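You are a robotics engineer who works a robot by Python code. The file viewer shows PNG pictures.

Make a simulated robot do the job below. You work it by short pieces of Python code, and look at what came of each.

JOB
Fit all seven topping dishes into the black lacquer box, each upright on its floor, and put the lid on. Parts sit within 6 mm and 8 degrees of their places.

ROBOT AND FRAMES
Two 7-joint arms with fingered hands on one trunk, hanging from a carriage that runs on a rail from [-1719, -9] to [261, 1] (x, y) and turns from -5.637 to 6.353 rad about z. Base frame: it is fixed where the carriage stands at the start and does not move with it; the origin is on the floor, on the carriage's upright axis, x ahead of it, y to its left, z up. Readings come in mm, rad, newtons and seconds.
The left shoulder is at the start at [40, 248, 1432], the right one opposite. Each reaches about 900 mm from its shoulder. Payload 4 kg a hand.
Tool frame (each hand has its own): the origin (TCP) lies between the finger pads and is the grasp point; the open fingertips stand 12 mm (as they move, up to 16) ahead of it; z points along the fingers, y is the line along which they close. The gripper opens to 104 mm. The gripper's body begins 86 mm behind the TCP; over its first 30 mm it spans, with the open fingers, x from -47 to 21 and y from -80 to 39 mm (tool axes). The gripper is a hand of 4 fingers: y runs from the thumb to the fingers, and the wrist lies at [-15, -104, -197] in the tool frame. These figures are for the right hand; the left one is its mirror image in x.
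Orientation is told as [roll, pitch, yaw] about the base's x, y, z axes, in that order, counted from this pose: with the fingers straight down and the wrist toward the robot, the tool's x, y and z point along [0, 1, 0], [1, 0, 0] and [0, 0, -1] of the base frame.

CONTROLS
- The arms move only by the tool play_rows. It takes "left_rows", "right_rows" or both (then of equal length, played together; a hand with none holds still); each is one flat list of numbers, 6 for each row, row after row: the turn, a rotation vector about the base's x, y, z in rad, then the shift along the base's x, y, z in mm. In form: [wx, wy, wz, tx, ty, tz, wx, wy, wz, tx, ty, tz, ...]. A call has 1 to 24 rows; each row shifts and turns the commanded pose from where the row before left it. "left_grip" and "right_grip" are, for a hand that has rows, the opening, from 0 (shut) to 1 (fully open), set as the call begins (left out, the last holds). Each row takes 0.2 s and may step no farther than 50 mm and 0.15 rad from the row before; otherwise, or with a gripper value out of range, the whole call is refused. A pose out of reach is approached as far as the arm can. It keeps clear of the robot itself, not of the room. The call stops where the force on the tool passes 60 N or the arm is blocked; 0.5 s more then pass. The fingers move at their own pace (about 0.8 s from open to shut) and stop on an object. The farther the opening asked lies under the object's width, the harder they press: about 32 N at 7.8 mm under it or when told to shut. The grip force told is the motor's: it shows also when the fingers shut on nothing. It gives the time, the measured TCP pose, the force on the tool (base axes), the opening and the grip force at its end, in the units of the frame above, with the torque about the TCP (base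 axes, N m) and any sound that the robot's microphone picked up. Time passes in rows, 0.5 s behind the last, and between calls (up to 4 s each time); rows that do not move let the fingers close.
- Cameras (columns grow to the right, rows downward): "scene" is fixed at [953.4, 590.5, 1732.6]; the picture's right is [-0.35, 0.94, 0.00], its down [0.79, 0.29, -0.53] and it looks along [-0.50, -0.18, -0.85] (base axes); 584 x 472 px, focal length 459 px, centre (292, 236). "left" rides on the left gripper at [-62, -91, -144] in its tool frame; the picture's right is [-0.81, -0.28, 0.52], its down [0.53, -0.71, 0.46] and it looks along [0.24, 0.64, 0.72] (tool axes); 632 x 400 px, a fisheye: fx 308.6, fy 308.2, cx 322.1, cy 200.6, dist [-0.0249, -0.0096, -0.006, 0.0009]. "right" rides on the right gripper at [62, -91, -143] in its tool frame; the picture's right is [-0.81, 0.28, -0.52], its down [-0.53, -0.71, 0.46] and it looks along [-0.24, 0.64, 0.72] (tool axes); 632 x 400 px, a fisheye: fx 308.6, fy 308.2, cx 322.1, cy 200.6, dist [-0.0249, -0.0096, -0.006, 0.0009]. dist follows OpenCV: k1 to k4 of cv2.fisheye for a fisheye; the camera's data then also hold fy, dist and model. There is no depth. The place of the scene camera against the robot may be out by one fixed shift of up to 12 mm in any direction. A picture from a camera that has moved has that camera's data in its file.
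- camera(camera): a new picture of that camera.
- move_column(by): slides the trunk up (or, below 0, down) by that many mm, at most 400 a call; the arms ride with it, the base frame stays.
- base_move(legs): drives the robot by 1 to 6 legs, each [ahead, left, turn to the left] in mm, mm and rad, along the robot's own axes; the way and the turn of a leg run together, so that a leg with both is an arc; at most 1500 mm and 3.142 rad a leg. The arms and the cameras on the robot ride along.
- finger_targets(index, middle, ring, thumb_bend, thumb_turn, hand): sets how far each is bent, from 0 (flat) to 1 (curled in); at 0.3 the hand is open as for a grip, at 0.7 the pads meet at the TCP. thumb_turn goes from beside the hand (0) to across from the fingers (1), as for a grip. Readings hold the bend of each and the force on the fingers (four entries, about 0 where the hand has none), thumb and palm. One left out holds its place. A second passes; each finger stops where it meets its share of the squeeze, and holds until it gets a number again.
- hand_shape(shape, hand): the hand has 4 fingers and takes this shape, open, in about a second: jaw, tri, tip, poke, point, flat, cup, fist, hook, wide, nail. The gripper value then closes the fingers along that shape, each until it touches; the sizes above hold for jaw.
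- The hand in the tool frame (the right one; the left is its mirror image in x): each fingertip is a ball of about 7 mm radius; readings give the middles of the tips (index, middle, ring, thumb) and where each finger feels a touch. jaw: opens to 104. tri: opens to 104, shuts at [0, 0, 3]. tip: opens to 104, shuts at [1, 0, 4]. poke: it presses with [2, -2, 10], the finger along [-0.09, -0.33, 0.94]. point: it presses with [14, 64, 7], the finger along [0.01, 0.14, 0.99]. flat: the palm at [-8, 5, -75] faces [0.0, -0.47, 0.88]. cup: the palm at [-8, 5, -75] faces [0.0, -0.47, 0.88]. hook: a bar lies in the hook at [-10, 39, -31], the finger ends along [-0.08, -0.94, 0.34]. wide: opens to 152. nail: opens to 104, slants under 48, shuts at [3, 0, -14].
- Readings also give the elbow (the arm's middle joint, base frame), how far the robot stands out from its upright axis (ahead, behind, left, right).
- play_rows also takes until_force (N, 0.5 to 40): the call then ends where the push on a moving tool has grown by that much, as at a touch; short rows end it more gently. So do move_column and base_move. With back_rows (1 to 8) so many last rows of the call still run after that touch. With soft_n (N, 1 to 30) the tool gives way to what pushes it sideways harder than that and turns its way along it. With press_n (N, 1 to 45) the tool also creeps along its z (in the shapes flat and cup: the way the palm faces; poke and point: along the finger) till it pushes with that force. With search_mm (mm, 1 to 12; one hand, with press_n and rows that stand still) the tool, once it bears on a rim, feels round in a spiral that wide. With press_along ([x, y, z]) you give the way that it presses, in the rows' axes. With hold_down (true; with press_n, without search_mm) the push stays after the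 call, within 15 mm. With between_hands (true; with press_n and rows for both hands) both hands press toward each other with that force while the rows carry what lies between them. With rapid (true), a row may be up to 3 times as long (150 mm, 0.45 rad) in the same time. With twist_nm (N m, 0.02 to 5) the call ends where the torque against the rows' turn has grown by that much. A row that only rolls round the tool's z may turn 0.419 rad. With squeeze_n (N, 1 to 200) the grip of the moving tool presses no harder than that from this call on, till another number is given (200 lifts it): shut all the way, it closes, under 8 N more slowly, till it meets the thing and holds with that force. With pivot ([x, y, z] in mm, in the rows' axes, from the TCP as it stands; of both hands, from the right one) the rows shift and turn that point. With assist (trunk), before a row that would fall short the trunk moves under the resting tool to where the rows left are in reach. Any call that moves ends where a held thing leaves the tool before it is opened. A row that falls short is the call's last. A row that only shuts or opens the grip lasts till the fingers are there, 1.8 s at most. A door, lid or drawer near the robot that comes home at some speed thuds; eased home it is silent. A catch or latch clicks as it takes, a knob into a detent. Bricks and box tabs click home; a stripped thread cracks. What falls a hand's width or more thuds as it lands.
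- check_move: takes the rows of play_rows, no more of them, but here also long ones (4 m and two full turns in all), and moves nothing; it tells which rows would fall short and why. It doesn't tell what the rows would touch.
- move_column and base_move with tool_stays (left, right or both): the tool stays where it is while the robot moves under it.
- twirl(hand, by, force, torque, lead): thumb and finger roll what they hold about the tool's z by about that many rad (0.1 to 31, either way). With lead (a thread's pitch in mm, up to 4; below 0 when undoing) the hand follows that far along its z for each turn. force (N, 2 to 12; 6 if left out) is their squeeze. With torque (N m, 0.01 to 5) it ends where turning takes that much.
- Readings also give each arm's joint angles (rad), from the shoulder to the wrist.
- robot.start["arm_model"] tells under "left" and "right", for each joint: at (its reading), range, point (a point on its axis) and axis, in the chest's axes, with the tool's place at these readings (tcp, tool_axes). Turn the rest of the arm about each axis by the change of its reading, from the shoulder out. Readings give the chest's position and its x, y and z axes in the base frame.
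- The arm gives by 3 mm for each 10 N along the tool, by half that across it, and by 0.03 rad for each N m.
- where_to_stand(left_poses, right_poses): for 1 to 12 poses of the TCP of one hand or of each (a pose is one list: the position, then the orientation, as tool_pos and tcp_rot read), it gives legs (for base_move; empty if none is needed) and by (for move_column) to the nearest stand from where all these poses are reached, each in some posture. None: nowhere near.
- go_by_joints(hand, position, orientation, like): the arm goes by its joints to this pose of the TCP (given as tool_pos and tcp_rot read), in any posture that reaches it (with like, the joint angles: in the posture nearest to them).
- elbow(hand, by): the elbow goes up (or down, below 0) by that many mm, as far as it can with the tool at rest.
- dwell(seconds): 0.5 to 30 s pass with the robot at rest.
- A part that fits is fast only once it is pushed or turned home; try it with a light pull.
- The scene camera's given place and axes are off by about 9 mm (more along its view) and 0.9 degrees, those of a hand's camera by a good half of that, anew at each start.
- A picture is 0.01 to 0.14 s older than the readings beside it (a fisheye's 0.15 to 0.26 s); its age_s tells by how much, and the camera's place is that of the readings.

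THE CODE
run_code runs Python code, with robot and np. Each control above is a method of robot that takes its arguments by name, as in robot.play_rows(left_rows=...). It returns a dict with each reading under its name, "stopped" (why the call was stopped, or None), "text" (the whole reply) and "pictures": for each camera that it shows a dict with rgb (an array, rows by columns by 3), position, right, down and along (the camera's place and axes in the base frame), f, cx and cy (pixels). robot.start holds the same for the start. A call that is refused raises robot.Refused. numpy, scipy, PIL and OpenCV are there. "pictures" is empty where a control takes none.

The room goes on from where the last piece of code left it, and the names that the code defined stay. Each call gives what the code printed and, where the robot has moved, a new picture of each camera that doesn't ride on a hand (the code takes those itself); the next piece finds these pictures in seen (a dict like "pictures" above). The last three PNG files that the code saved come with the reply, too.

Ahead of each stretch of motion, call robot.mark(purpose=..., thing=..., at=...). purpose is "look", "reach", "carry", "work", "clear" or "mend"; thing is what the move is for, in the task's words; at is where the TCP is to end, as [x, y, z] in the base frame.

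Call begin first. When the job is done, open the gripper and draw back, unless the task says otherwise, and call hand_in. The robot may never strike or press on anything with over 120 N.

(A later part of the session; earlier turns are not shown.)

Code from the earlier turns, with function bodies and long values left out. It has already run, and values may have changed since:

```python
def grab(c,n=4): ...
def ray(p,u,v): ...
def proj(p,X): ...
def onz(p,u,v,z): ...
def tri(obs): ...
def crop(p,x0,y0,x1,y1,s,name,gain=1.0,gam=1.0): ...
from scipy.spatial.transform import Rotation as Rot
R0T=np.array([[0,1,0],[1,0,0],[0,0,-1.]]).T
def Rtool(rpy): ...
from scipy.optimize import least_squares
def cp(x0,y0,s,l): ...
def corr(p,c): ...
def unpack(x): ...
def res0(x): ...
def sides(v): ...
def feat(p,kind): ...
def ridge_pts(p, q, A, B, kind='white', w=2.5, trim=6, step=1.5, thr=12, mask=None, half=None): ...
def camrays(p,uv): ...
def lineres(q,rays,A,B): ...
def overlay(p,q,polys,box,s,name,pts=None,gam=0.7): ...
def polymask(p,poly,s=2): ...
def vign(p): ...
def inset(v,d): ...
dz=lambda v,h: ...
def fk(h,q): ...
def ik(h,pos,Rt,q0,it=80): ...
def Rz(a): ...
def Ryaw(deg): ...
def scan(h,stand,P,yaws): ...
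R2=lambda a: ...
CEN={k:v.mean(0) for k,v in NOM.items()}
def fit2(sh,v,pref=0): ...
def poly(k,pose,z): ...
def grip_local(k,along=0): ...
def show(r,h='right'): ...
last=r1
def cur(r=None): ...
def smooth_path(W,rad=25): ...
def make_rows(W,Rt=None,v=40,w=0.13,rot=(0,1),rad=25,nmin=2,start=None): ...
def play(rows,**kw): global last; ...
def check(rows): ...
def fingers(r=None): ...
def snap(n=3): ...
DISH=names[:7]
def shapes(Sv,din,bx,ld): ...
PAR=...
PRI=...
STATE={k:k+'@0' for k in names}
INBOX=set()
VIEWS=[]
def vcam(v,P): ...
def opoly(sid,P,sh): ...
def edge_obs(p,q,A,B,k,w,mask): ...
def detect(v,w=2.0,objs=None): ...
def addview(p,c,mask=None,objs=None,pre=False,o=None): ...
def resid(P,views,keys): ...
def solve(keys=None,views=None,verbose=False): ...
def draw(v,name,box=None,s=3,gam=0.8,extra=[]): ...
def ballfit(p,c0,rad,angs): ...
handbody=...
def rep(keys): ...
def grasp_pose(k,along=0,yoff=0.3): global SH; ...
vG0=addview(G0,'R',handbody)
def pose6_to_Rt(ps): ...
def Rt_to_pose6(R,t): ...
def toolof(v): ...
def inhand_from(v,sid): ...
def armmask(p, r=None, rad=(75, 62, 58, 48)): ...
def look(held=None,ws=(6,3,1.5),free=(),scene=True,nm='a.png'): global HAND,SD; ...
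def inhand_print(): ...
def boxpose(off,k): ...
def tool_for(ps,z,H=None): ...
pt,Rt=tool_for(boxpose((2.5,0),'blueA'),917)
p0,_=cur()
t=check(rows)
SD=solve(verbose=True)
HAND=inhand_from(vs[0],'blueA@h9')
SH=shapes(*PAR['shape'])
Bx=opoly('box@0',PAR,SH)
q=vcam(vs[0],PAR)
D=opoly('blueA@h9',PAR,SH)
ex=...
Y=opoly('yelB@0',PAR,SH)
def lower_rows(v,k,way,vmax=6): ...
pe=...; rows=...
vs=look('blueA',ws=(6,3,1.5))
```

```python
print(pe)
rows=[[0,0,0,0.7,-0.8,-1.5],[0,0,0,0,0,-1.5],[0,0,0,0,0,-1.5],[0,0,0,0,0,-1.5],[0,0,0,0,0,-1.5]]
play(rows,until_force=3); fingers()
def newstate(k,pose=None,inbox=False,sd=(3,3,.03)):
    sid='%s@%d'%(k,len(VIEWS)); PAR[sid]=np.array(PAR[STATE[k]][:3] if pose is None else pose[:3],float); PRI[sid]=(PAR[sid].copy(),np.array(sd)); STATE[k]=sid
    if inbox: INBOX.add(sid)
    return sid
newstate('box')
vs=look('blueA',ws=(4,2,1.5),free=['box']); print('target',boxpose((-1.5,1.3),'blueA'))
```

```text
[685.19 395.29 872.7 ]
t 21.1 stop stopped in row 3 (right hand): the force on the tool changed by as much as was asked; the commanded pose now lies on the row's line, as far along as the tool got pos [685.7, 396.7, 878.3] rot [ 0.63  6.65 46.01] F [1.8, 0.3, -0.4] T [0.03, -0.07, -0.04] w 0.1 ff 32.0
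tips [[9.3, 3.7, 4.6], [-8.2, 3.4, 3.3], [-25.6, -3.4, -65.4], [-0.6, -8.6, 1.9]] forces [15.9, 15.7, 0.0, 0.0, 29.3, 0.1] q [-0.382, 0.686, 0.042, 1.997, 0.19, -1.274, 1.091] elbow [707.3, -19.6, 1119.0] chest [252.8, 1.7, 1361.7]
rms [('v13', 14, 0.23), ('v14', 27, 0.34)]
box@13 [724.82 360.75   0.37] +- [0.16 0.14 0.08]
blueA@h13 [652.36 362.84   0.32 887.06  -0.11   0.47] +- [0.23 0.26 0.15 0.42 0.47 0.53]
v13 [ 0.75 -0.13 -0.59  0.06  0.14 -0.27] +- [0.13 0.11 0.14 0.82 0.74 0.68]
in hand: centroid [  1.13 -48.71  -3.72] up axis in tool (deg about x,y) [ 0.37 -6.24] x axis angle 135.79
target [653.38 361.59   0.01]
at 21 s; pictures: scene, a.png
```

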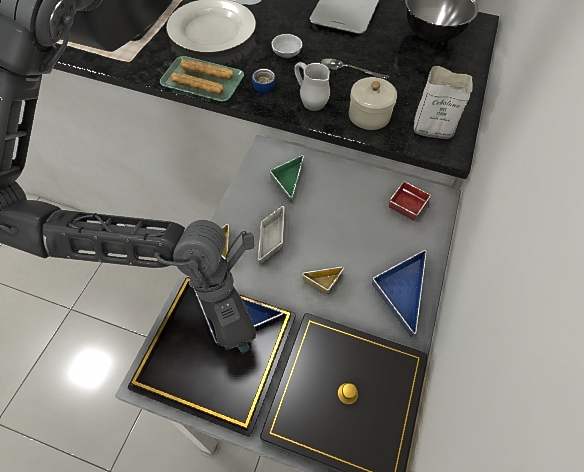

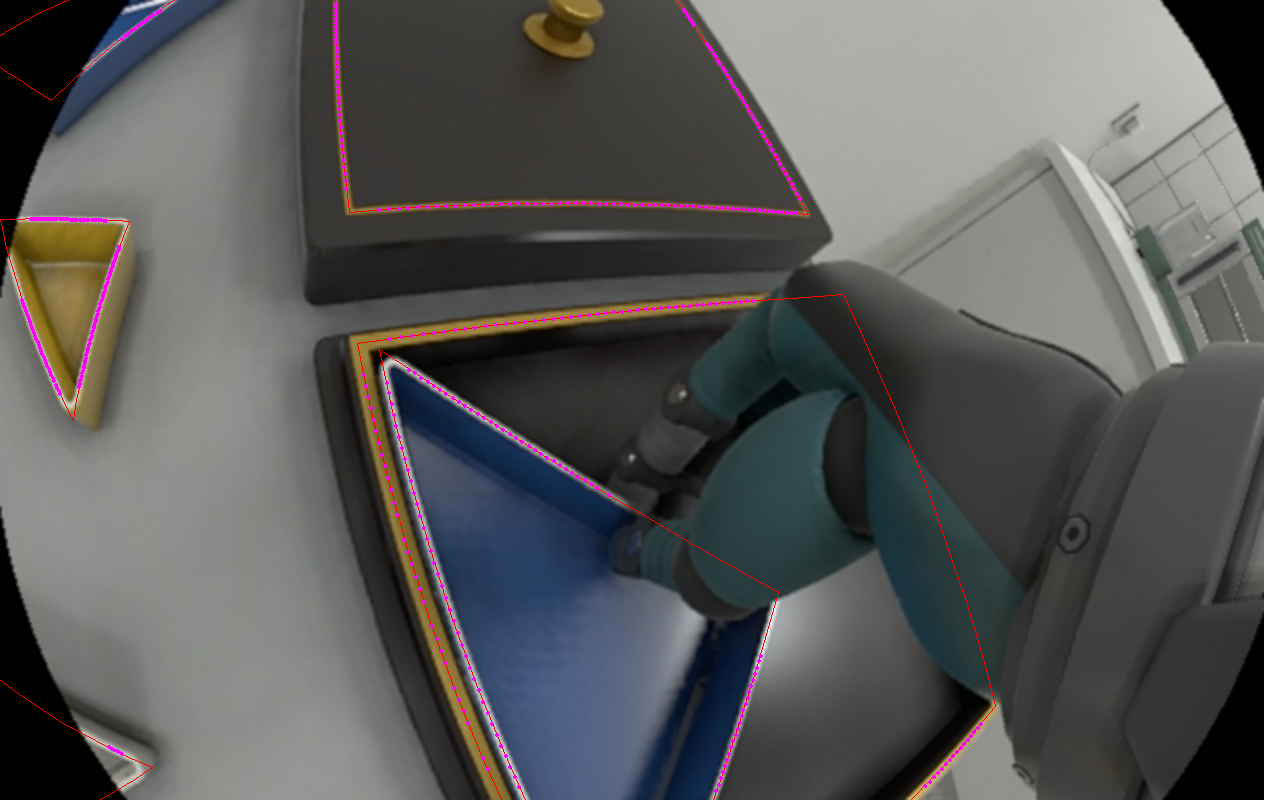

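```python
PAR['z'][3]=886.8; PRI['z']=(np.array([877,878.5,883,886.8]),np.array([20,20,20,3.]))
def settle(k,sid_held):
    newstate(k,PAR[sid_held][:3],inbox=True,sd=(4,4,.06))
def release_and_go(knext,thing_done,thing_next,along=0,open_=0.2,zpre=912,yoff=0.0,ztop=935):
    p0,Rc=cur(); pk,yk=grasp_pose(knext,along,yoff)
    d=pk-p0[:2]; 
    rows=make_rows([np.r_[p0[:2],ztop],np.r_[pk,ztop+5],np.r_[pk,zpre]],Ryaw(yk),rot=(.12,.95),rad=30,v=45,w=0.145)
    first=make_rows([p0+[0,0,14]],nmin=2,v=10)
    rest=make_rows([np.r_[p0[:2],ztop],np.r_[pk,ztop+5],np.r_[pk,zpre]],Ryaw(yk),rot=(.06,.97),rad=32,v=45,w=0.145,start=(p0+[0,0,14],Rc))
    allr=np.r_[np.zeros((1,6)),first,rest]
    t=check(allr if len(allr)<=24 else np.r_[[first.sum(0)],rest])
    return allr,pk,yk,t
settle('blueA','blueA@h13')
rows,pk,yk,t=release_and_go('blueB',0,0)
if 'every row' in t:
    robot.mark(purpose='reach',thing='second large blue topping dish',at=[float(pk[0]),float(pk[1]),871])
    play(rows,right_grip=0.2); fingers()
    vs=look(None,ws=(5,2.5,1.5),free=['blueA','box']); draw(vs[1],'b.png',(110,240,330,450),6)
```

```text
check: 18 every row is in reach
right fingertips at the last pose, as now bent (base frame): [[502.0, 636.0, 908.0], [513.0, 649.0, 909.0], [530.0, 657.0, 977.0], [517.0, 635.0, 910.0]]
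t 26.5 stop None pos [511.0, 641.3, 910.5] rot [ -0.17   0.   139.69] F [0.1, -0.2, -0.6] T [0.02, 0.01, 0.02] w 22.1 ff 0.1
tips [[8.8, 16.9, 4.0], [-8.9, 17.5, 3.9], [-24.3, -6.6, -54.7], [-0.4, -17.6, 2.5]] forces [0.1, 0.2, 0.0, 0.0, 0.0, 0.0] q [0.628, 0.529, -0.543, 1.126, 1.159, -1.044, -0.801] elbow [649.6, 236.9, 1144.3] chest [252.6, 1.6, 1361.7]
rms [('v15', 11, 0.41), ('v16', 22, 0.38)]
blueA@15 [652.35 362.85   0.41] +- [0.25 0.37 0.23]
box@13 [724.81 360.78   0.35] +- [0.24 0.23 0.13]
v15 [0.58 2.07 1.42 0.65 1.19 0.86] +- [0.08 0.09 0.14 1.3  0.84 0.45]
at 27 s; pictures: scene, a.png, b.png
```

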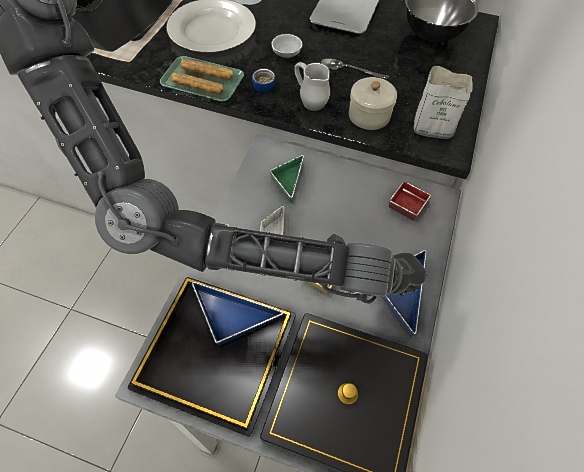

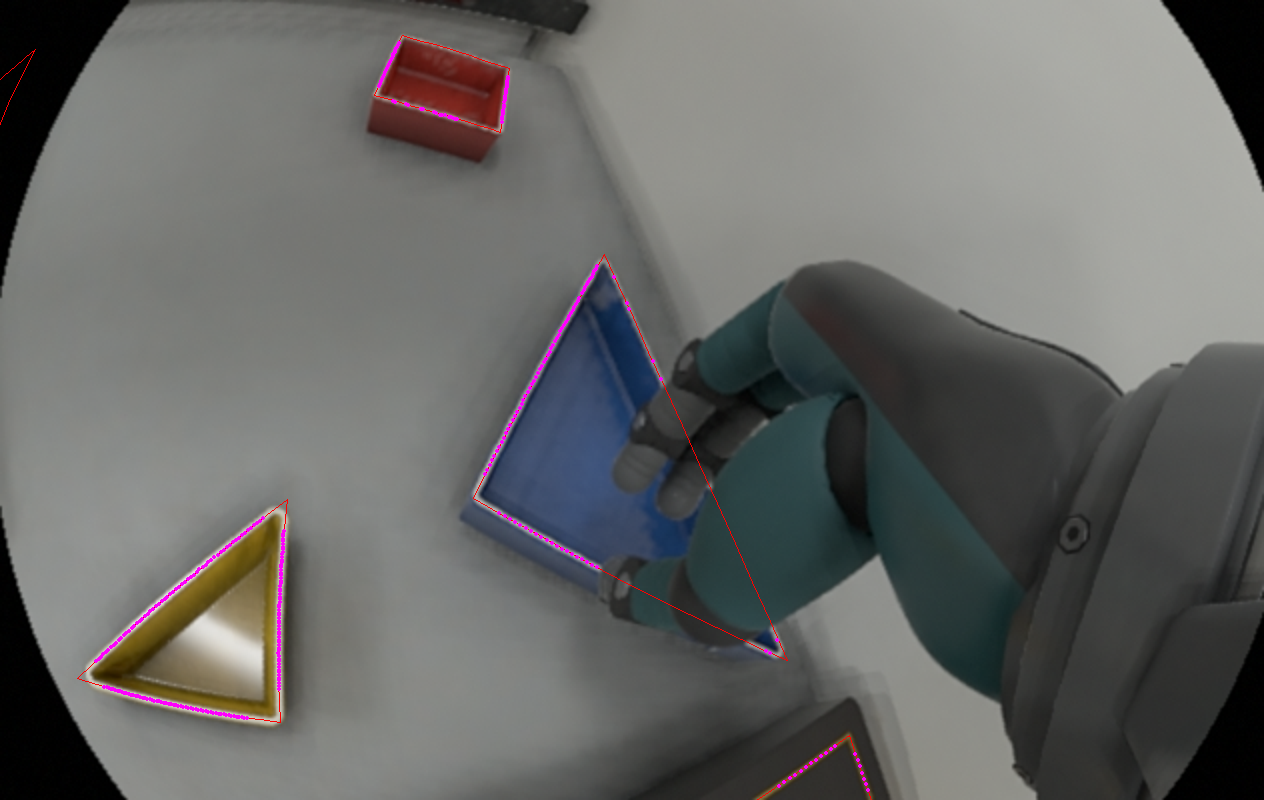

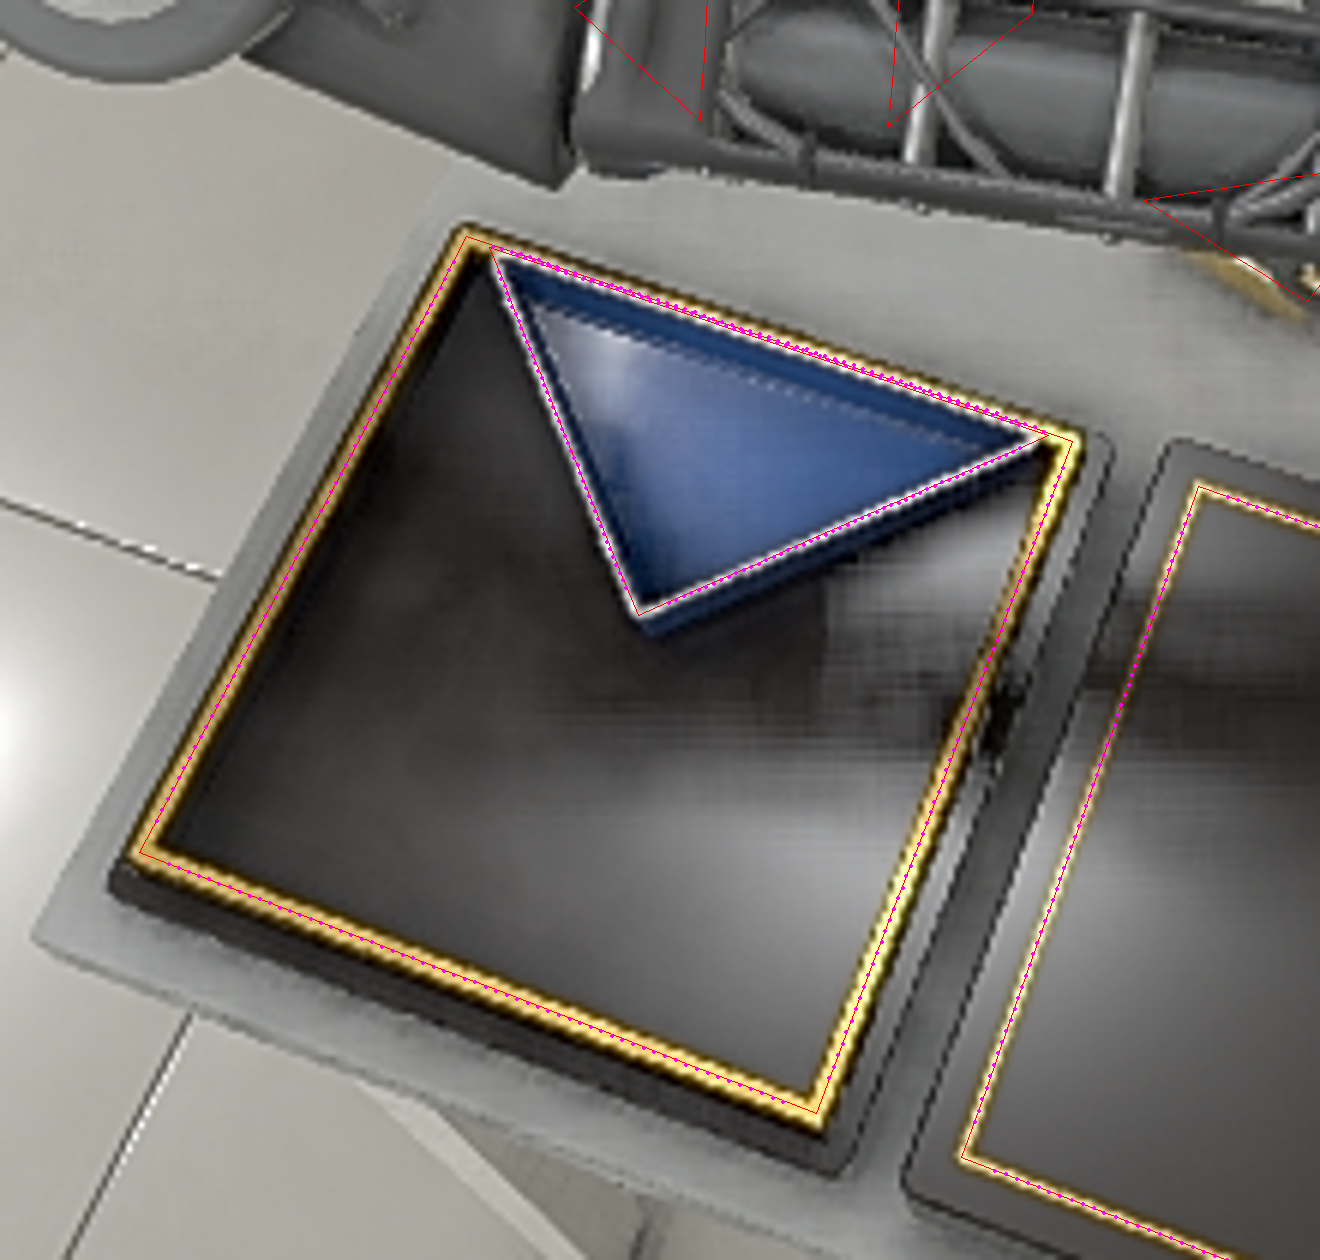

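```python
def gsolve(show_=()):
    global SD,SH
    SD=solve(verbose=False); SH=shapes(*PAR['shape']); rep(list(show_))
def offsets():
    b=PAR[STATE['box']]
    for k in DISH:
        if STATE[k] in INBOX:
            ps=PAR[STATE[k]]; print('  ',k,'offset',R2(-b[2])@(ps[:2]-b[:2])-CEN[k]*PAR['shape'][0]/209,'deg',round(np.degrees(ps[2]-b[2]),2))
def pinch(k,thing,v,z=871,along=0,yoff=0.0):
    global HAND
    pk,yk=grasp_pose(k,along,yoff)
    robot.mark(purpose='reach',thing=thing,at=[float(pk[0]),float(pk[1]),z])
    play(make_rows([np.r_[pk,z]],Ryaw(yk),v=16,start=toolof(v)))
    p=snap(2); vg=addview(p,'R',handbody)
    for w in (4,1.5): detect(vg,w); solve([vg['id']],[vg])
    print('at grasp',toolof(vg)[0],'wanted',pk,z)
    play(np.zeros((2,6)),right_grip=0.0); fingers()
    HAND=inhand_from(vg,STATE[k]); inhand_print()
    return vg
gsolve(['cR','z','shape','blueB@0',STATE['box'],'v15']); offsets()
vg=pinch('blueB','second large blue topping dish',vs[0])
f=last['right_finger forces']
if f[4]>20 and min(f[:2])>5:
    robot.mark(purpose='carry',thing='second large blue topping dish',at=[757,400,880])
    p0,_=cur(); play(make_rows([p0+[0,-4,62]],v=20)); fingers()
    vs=look('blueB',ws=(14,7,3,1.5)); draw(vs[1],'b.png',(300,200,480,380),6);
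```

```text
cR [-0.29 -5.45 -4.46 -3.32  7.89  5.03] +- [0.37 0.34 0.59 0.94 0.97 1.09]
z [877.02 878.47 883.05 889.16] +- [0.75 0.76 0.75 2.38]
shape [209.7    2.14 218.67 213.43] +- [0.57 0.08 0.35 0.34]
blueB@0 [476.03 671.25   4.87] +- [0.45 0.54 0.1 ]
box@13 [724.59 360.25   0.35] +- [0.48 0.42 0.1 ]
v15 [0.22 1.07 1.09 0.64 0.58 0.84] +- [0.4  0.35 0.27 1.34 1.06 0.79]
   blueA offset [-1.66  3.22] deg 0.05
t 27.7 stop None pos [512.5, 637.8, 871.6] rot [  0.17   0.29 140.03] F [0.2, -0.7, 0.5] T [0.01, -0.01, 0.0] w 22.1 ff 0.1
at grasp [512.55 636.15 873.04] wanted [512.19 640.78] 871
t 29.4 stop None pos [512.6, 637.9, 871.7] rot [  0.17   0.23 140.03] F [-1.3, 0.0, -0.2] T [0.08, 0.04, 0.01] w 0.0 ff 32.6
tips [[8.7, 5.1, 2.7], [-8.7, 4.9, 2.7], [-24.7, -7.1, -59.8], [0.2, -7.5, 3.3]] forces [14.6, 16.2, 0.0, 0.1, 30.3, 0.0] q [0.623, 0.482, -0.546, 1.007, 1.175, -0.991, -0.899] elbow [632.9, 237.1, 1138.9] chest [252.5, 1.6, 1361.7]
in hand: centroid [-3.46 50.51 -4.25] up axis in tool (deg about x,y) [ 0.24 -0.29] x axis angle -134.8
t 30.8 stop None pos [512.6, 633.3, 933.4] rot [  0.06   0.46 139.97] F [-0.8, 0.0, -1.8] T [0.0, -0.07, 0.0] w 0.0 ff 32.3
tips [[9.7, 6.3, 3.8], [-7.6, 6.1, 4.9], [-24.6, -4.3, -64.8], [1.5, -6.0, 2.1]] forces [15.8, 17.0, 0.0, 0.1, 32.3, 0.1] q [0.621, 0.564, -0.531, 1.208, 1.152, -1.096, -0.749] elbow [657.6, 231.9, 1148.5] chest [252.5, 1.5, 1361.7]
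rms [('v18', 11, 0.46), ('v19', 20, 0.59)]
blueB@h18 [476.66 660.52   8.31 934.82 -11.42  -3.54] +- [0.78 0.91 0.72 3.02 0.84 2.8 ]
v18 [ 0.32 -0.9  -2.57 -0.8  -1.81  0.07] +- [0.1  0.12 0.17 1.35 0.77 0.51]
in hand: centroid [ 1.79 45.82 -4.45] up axis in tool (deg about x,y) [-6.41  9.46] x axis angle -138.51
at 31 s; pictures: scene, a.png, b.png
```

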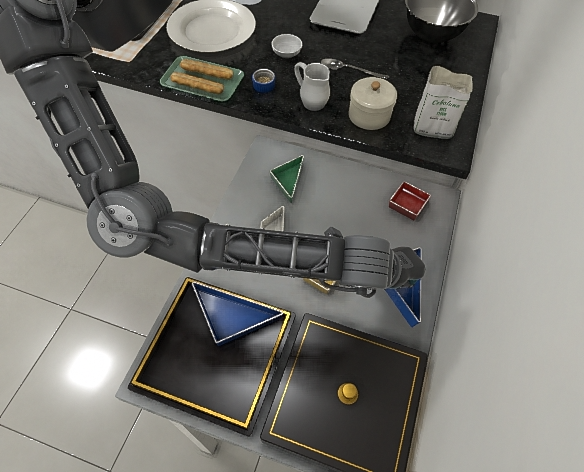

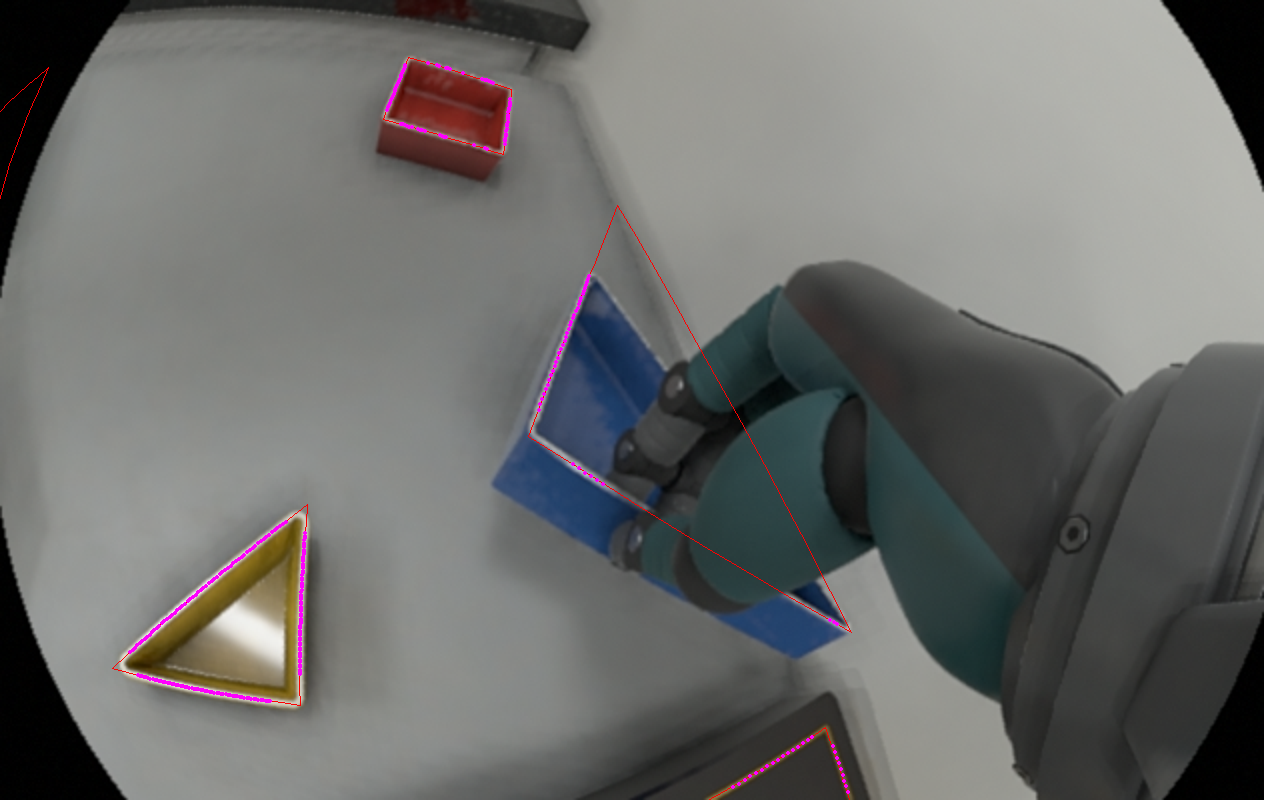

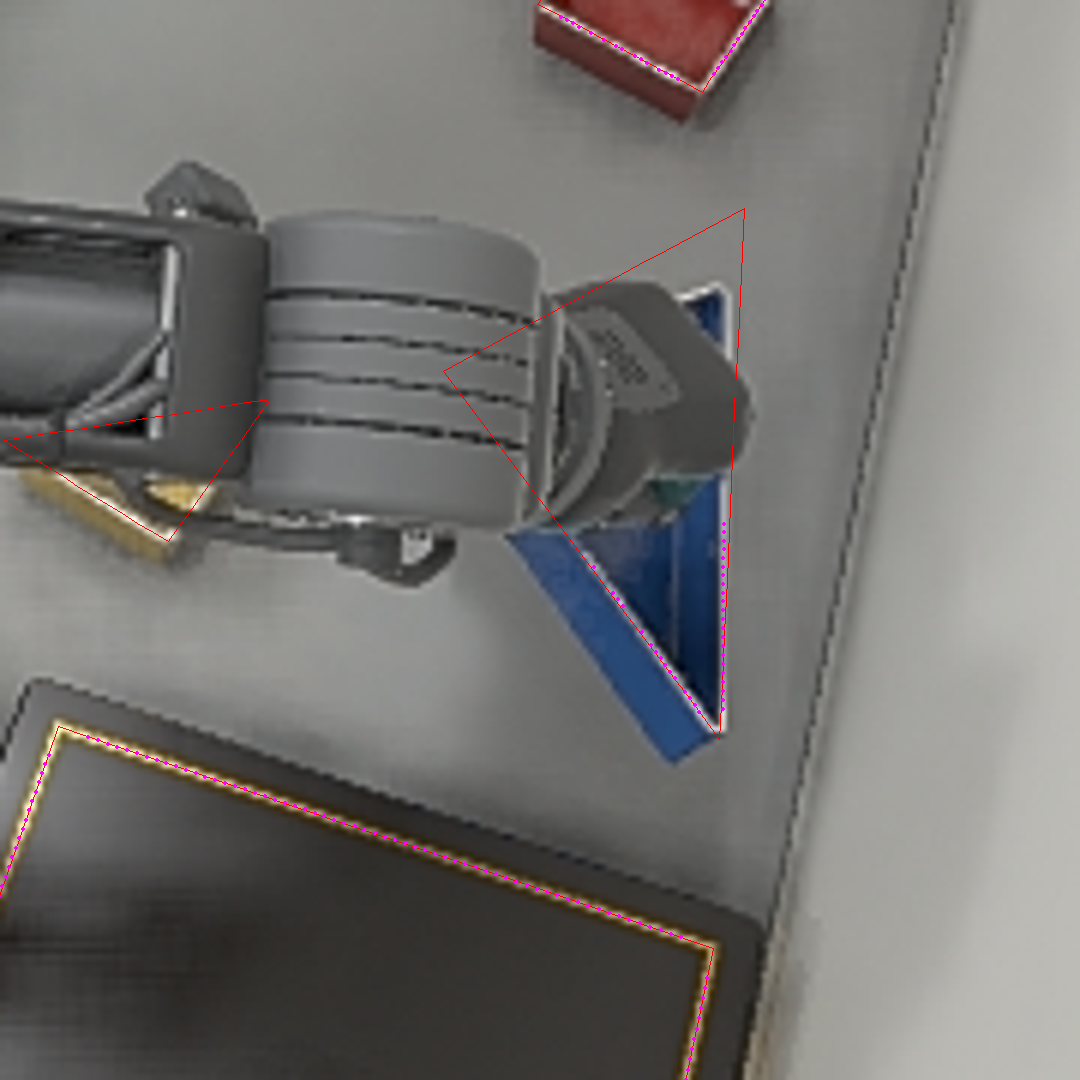

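```python
def clickfit(sid,obs):
    def f(x):
        P=dict(PAR); P[sid]=x; W=opoly(sid,P,SH); r=[]
        for v,i,uv in obs:
            c=W.mean(0); X=W[i]+(c-W[i])/np.linalg.norm(c-W[i])*(2.5 if np.linalg.norm(c-W[i])>1.2*np.linalg.norm(W-c,axis=1).min() else .5)
            r+=list(proj(vcam(v,PAR),X)[0]-np.array(uv))
        return r
    s_=least_squares(f,PAR[sid]); PAR[sid]=s_.x; PRI[sid]=(s_.x.copy(),np.array([4,4,.1,5,.15,.15])); print('click res',s_.fun)
print(proj(vcam(vs[0],PAR),opoly('blueB@h18',PAR,SH)))
W=proj(vcam(vs[0],PAR),opoly('blueB@h18',PAR,SH)); ifar=int(np.argmin(W[:,1])); inear=int(np.argmax(W[:,0])); iap=3-ifar-inear
clickfit('blueB@h18',[(vs[0],ifar,(593/2-.5,277/2-.5)),(vs[0],iap,(531/2-.5,433/2-.5)),(vs[0],inear,(847/2-.5,628/2-.5)),(vs[1],ifar,cp(300,200,6,[(724,289)])[0]),(vs[1],inear,cp(300,200,6,[(718,728)])[0])])
for w in (4,2,1.5):
    detect(vs[0],w); detect(vs[1],1.5); SD=solve(['blueB@h18','v18'],vs)
SD=solve(['blueB@h18','v18'],vs,verbose=True); rep(['blueB@h18','v18']); HAND=inhand_from(vs[0],'blueB@h18'); inhand_print()
print(opoly('blueB@h18',PAR,SH))
draw(vs[0],'a.png',(220,110,450,350),6); draw(vs[1],'b.png',(300,200,480,380),6); draw(vg,'c.png',s=2);
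```

```text
[[425.36 315.74]
 [308.47 102.42]
 [263.98 217.5 ]]
click res [-0.66 -0.57 -0.51 -0.42  0.42  0.35  0.64  0.71  0.89  1.75]
rms [('v18', 11, 0.44), ('v19', 20, 0.33)]
blueB@h18 [478.92 664.83   4.97 916.53 -17.2  -16.97] +- [0.55 0.88 0.47 3.14 0.99 1.73]
v18 [ 0.33 -0.91 -2.59 -0.77 -1.75  0.04] +- [0.1  0.12 0.17 1.35 0.77 0.51]
in hand: centroid [-2.98 47.05 13.81] up axis in tool (deg about x,y) [-2.16 23.49] x axis angle -137.44
[[573.01 708.54 932.23]
 [382.25 683.33 880.16]
 [481.54 601.43 937.61]]
at 31 s; pictures: a.png, b.png, c.png
```

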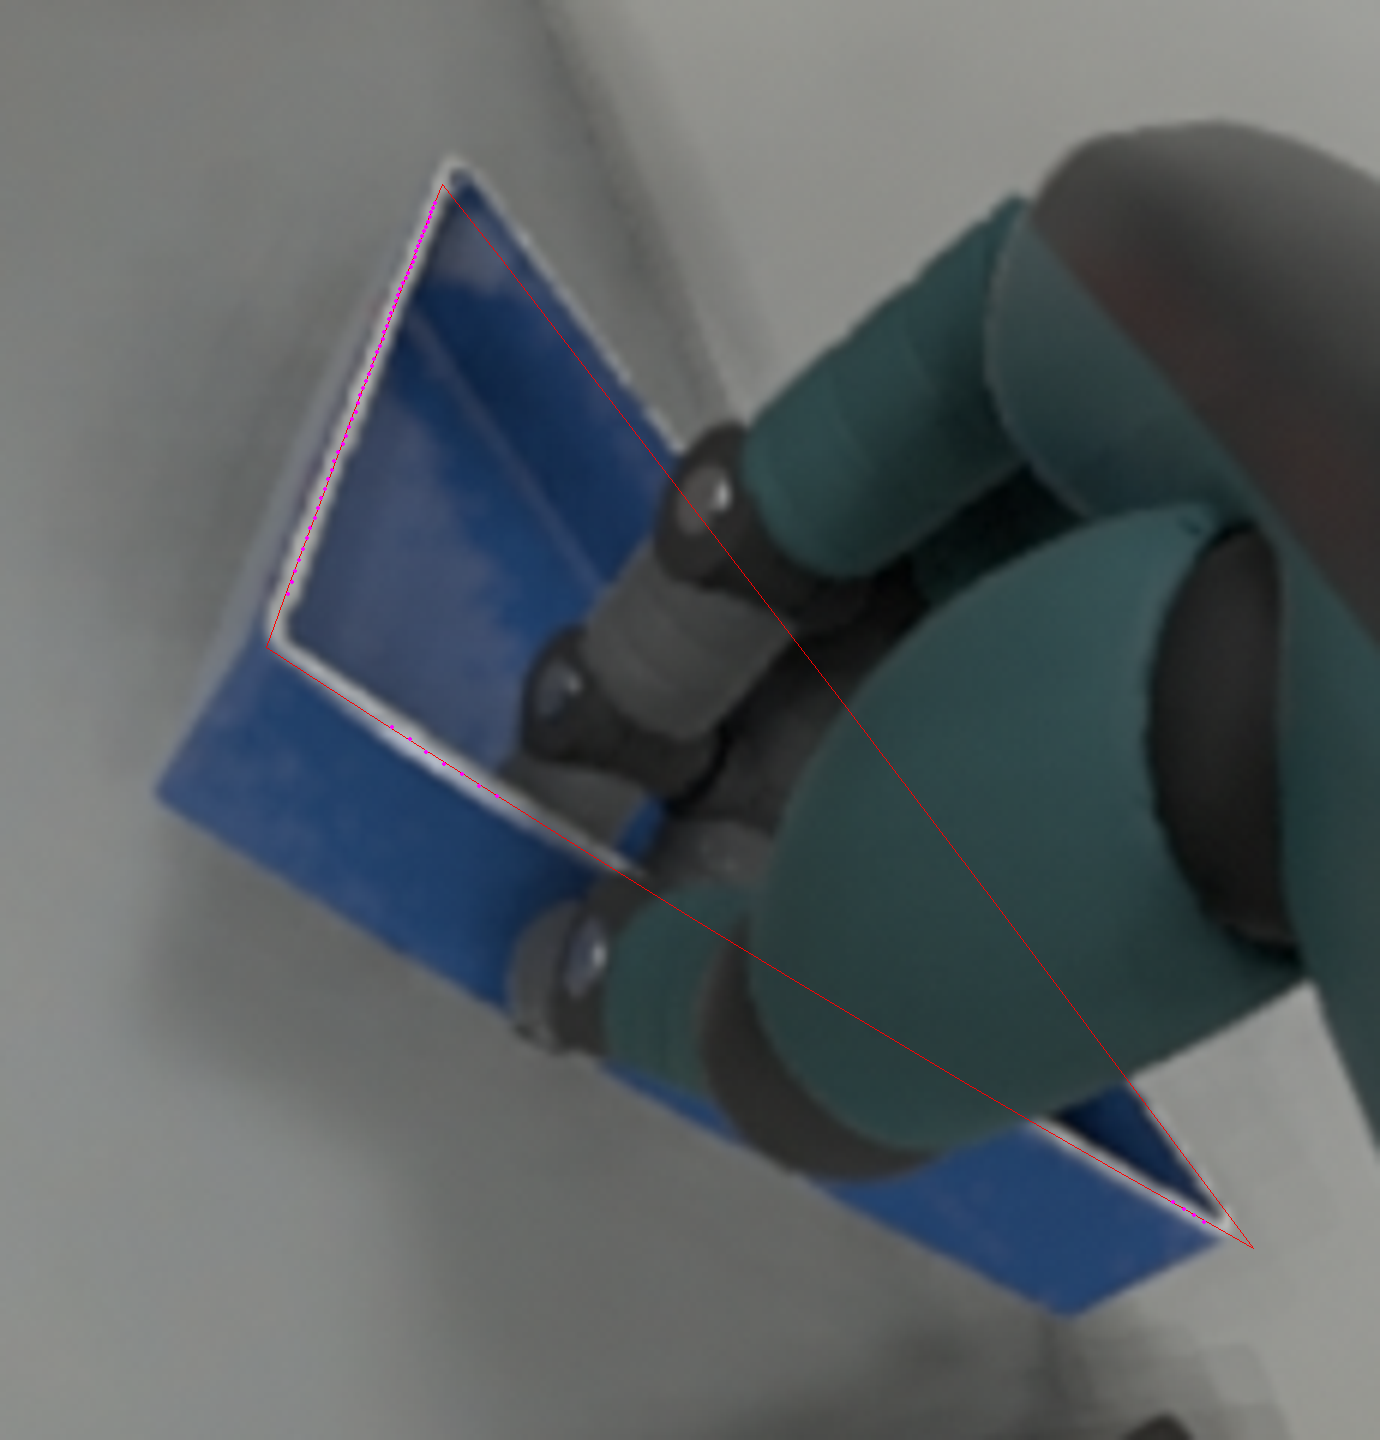

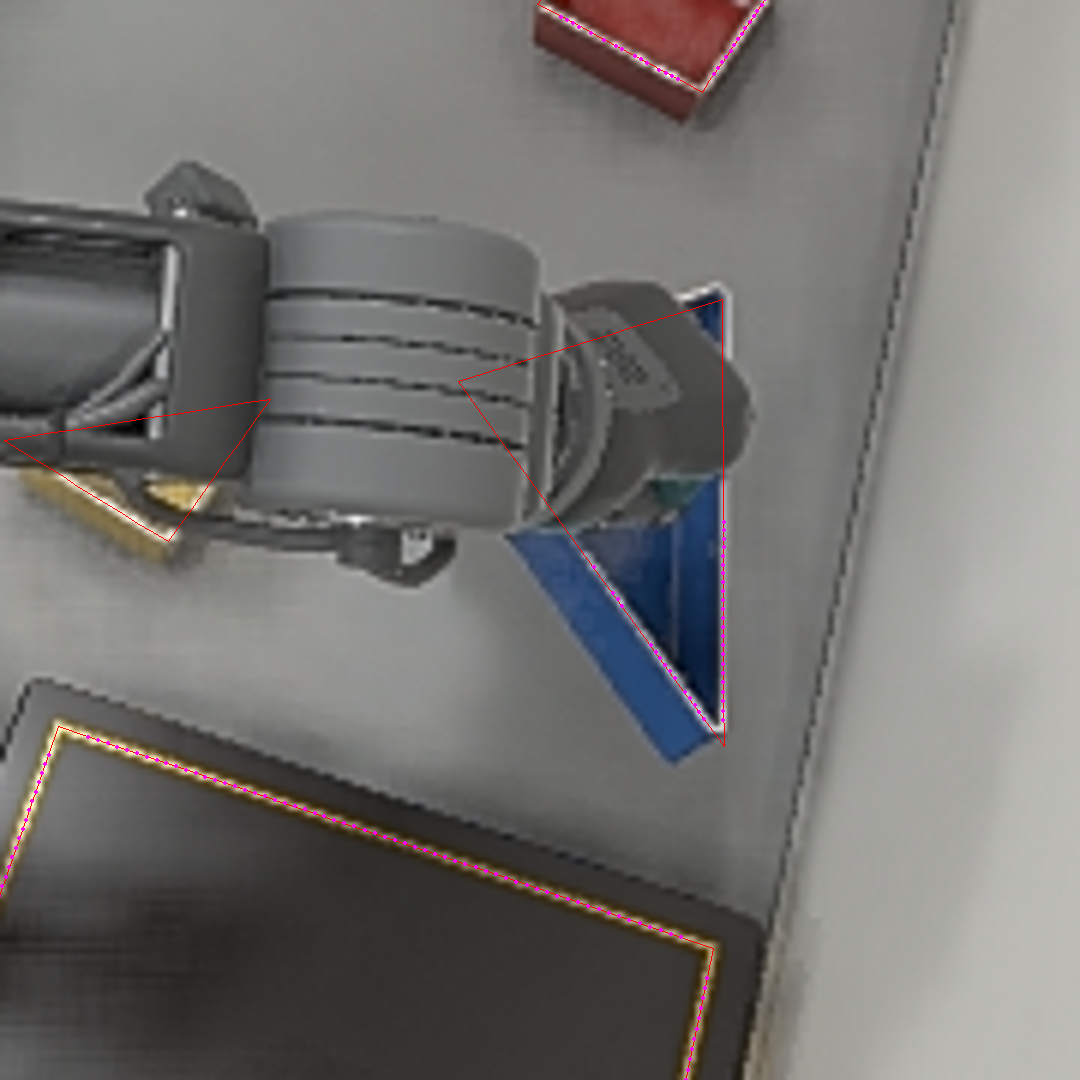

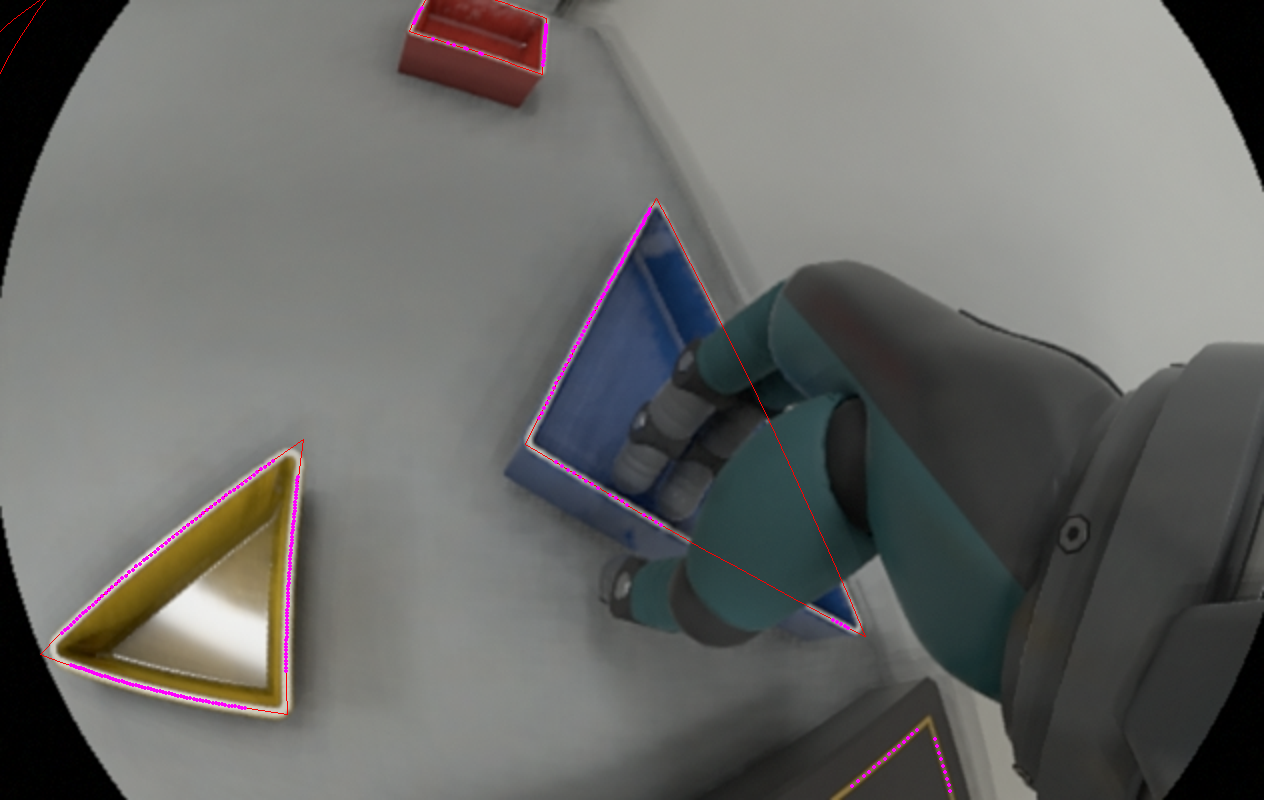

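```python
def corner_pt(W,i):
    a=W[i-1]-W[i]; b=W[(i+1)%len(W)]-W[i]; a/=np.linalg.norm(a); b/=np.linalg.norm(b); h=np.arccos(a@b)/2; m=(a+b)/np.linalg.norm(a+b)
    return W[i]+m*1.8*(1/np.sin(h)-1)
_resid=resid
def resid(P,views,keys):
    r=[_resid(P,views,keys)]
    for v in views:
        if v.get('cpts'):
            sh=shapes(*P['shape']); q=vcam(v,P)
            for sid,i,uv,sg in v['cpts']: r.append((proj(q,corner_pt(opoly(sid,P,sh),i))[0]-uv)/sg)
    return np.concatenate(r)
vs[0]['cpts']=[('blueB@h18',ifar,np.array(cp(220,110,6,[(453,165)])[0]),.4),('blueB@h18',iap,np.array(cp(220,110,6,[(275,638)])[0]),.4),('blueB@h18',inear,np.array(cp(220,110,6,[(1228,1228)])[0]),.5)]
vs[1]['cpts']=[('blueB@h18',ifar,np.array(cp(300,200,6,[(724,289)])[0]),.4),('blueB@h18',inear,np.array(cp(300,200,6,[(719,728)])[0]),.4)]
for w in (3,2,1.5):
    SD=solve(['blueB@h18','v18'],vs); detect(vs[0],w); detect(vs[1],1.5)
SD=solve(['blueB@h18','v18'],vs,verbose=True); rep(['blueB@h18','v18']); HAND=inhand_from(vs[0],'blueB@h18'); inhand_print()
print(opoly('blueB@h18',PAR,SH))
pt,Rt=tool_for(boxpose((1.5,-2.5),'blueB'),925); print(pt,np.degrees(Rot.from_matrix(Rt@R0T.T).as_euler('xyz')))
p0,_=cur()
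rows=make_rows([p0+[25,-35,22],pt+[-25,25,22],pt],Rt,rad=60,rot=(0,.6),v=32,w=.1); t=check(rows)
draw(vs[0],'a.png',(220,110,450,350),4);
```

```text
rms [('v18', 11, 0.81), ('v19', 20, 0.72)]
blueB@h18 [477.78 664.82   5.34 917.92 -16.72 -15.19] +- [0.24 0.27 0.11 0.49 0.21 0.16]
v18 [ 0.33 -0.97 -2.6  -0.34 -1.7  -0.01] +- [0.1  0.12 0.17 1.34 0.76 0.5 ]
in hand: centroid [-2.27 47.93 12.42] up axis in tool (deg about x,y) [-2.94 21.83] x axis angle -137.44
[[572.23 708.67 930.85]
 [379.93 683.31 884.85]
 [481.25 601.28 938.46]]
[758.65 391.21 918.57] [ -3.17 -21.83 135.58]
check: 13 every row is in reach
right fingertips at the last pose, as now bent (base frame): [[746.0, 391.0, 917.0], [759.0, 403.0, 917.0], [793.0, 388.0, 979.0], [761.0, 388.0, 914.0]]
at 31 s; pictures: scene, a.png
```

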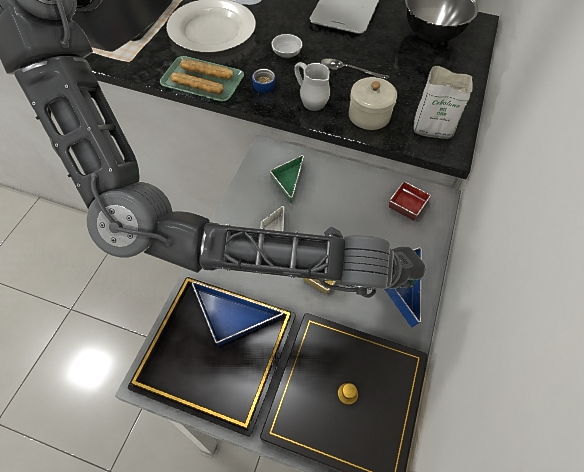

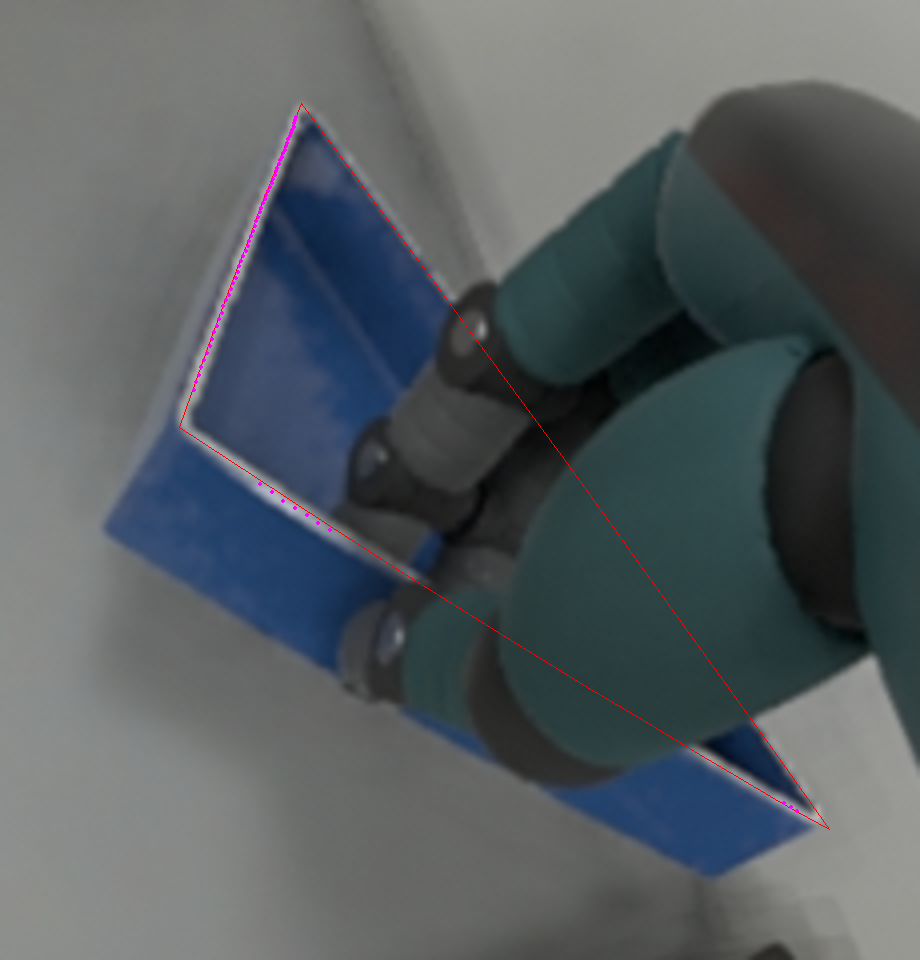

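```python
robot.mark(purpose='carry',thing='second large blue topping dish',at=[757,393,881])
play(rows); fingers()
vs=look('blueB',ws=(8,4,2,1.5)); draw(vs[1],'b.png',(110,240,330,450),6); draw(vs[0],'c.png',(170,60,480,400),5);
```

```text
t 33.8 stop None pos [759.0, 391.4, 918.7] rot [ -3.21 -22.17 135.62] F [0.6, -0.5, -2.1] T [-0.04, -0.07, 0.0] w 0.0 ff 31.6
tips [[9.1, 6.1, 4.0], [-8.8, 5.2, 5.8], [-24.6, -4.3, -64.8], [-0.1, -6.6, 2.9]] forces [15.2, 17.7, 0.1, 0.1, 33.1, 0.0] q [-0.497, 0.792, 0.445, 1.489, 1.981, -1.07, -1.587] elbow [740.7, -35.9, 1154.5] chest [252.4, 1.5, 1361.7]
rms [('v20', 16, 1.32), ('v21', 30, 0.32)]
blueB@h20 [728.22 427.59  -1.24 925.46  -1.64  -1.71] +- [0.24 0.19 0.13 0.25 0.19 0.16]
v20 [-1.26  0.74 -0.3   0.83  0.23  2.02] +- [0.17 0.1  0.21 1.09 0.94 0.64]
in hand: centroid [-4.17 45.15 11.07] up axis in tool (deg about x,y) [-2.92 24.58] x axis angle -136.4
at 34 s; pictures: scene, a.png, b.png, c.png
```

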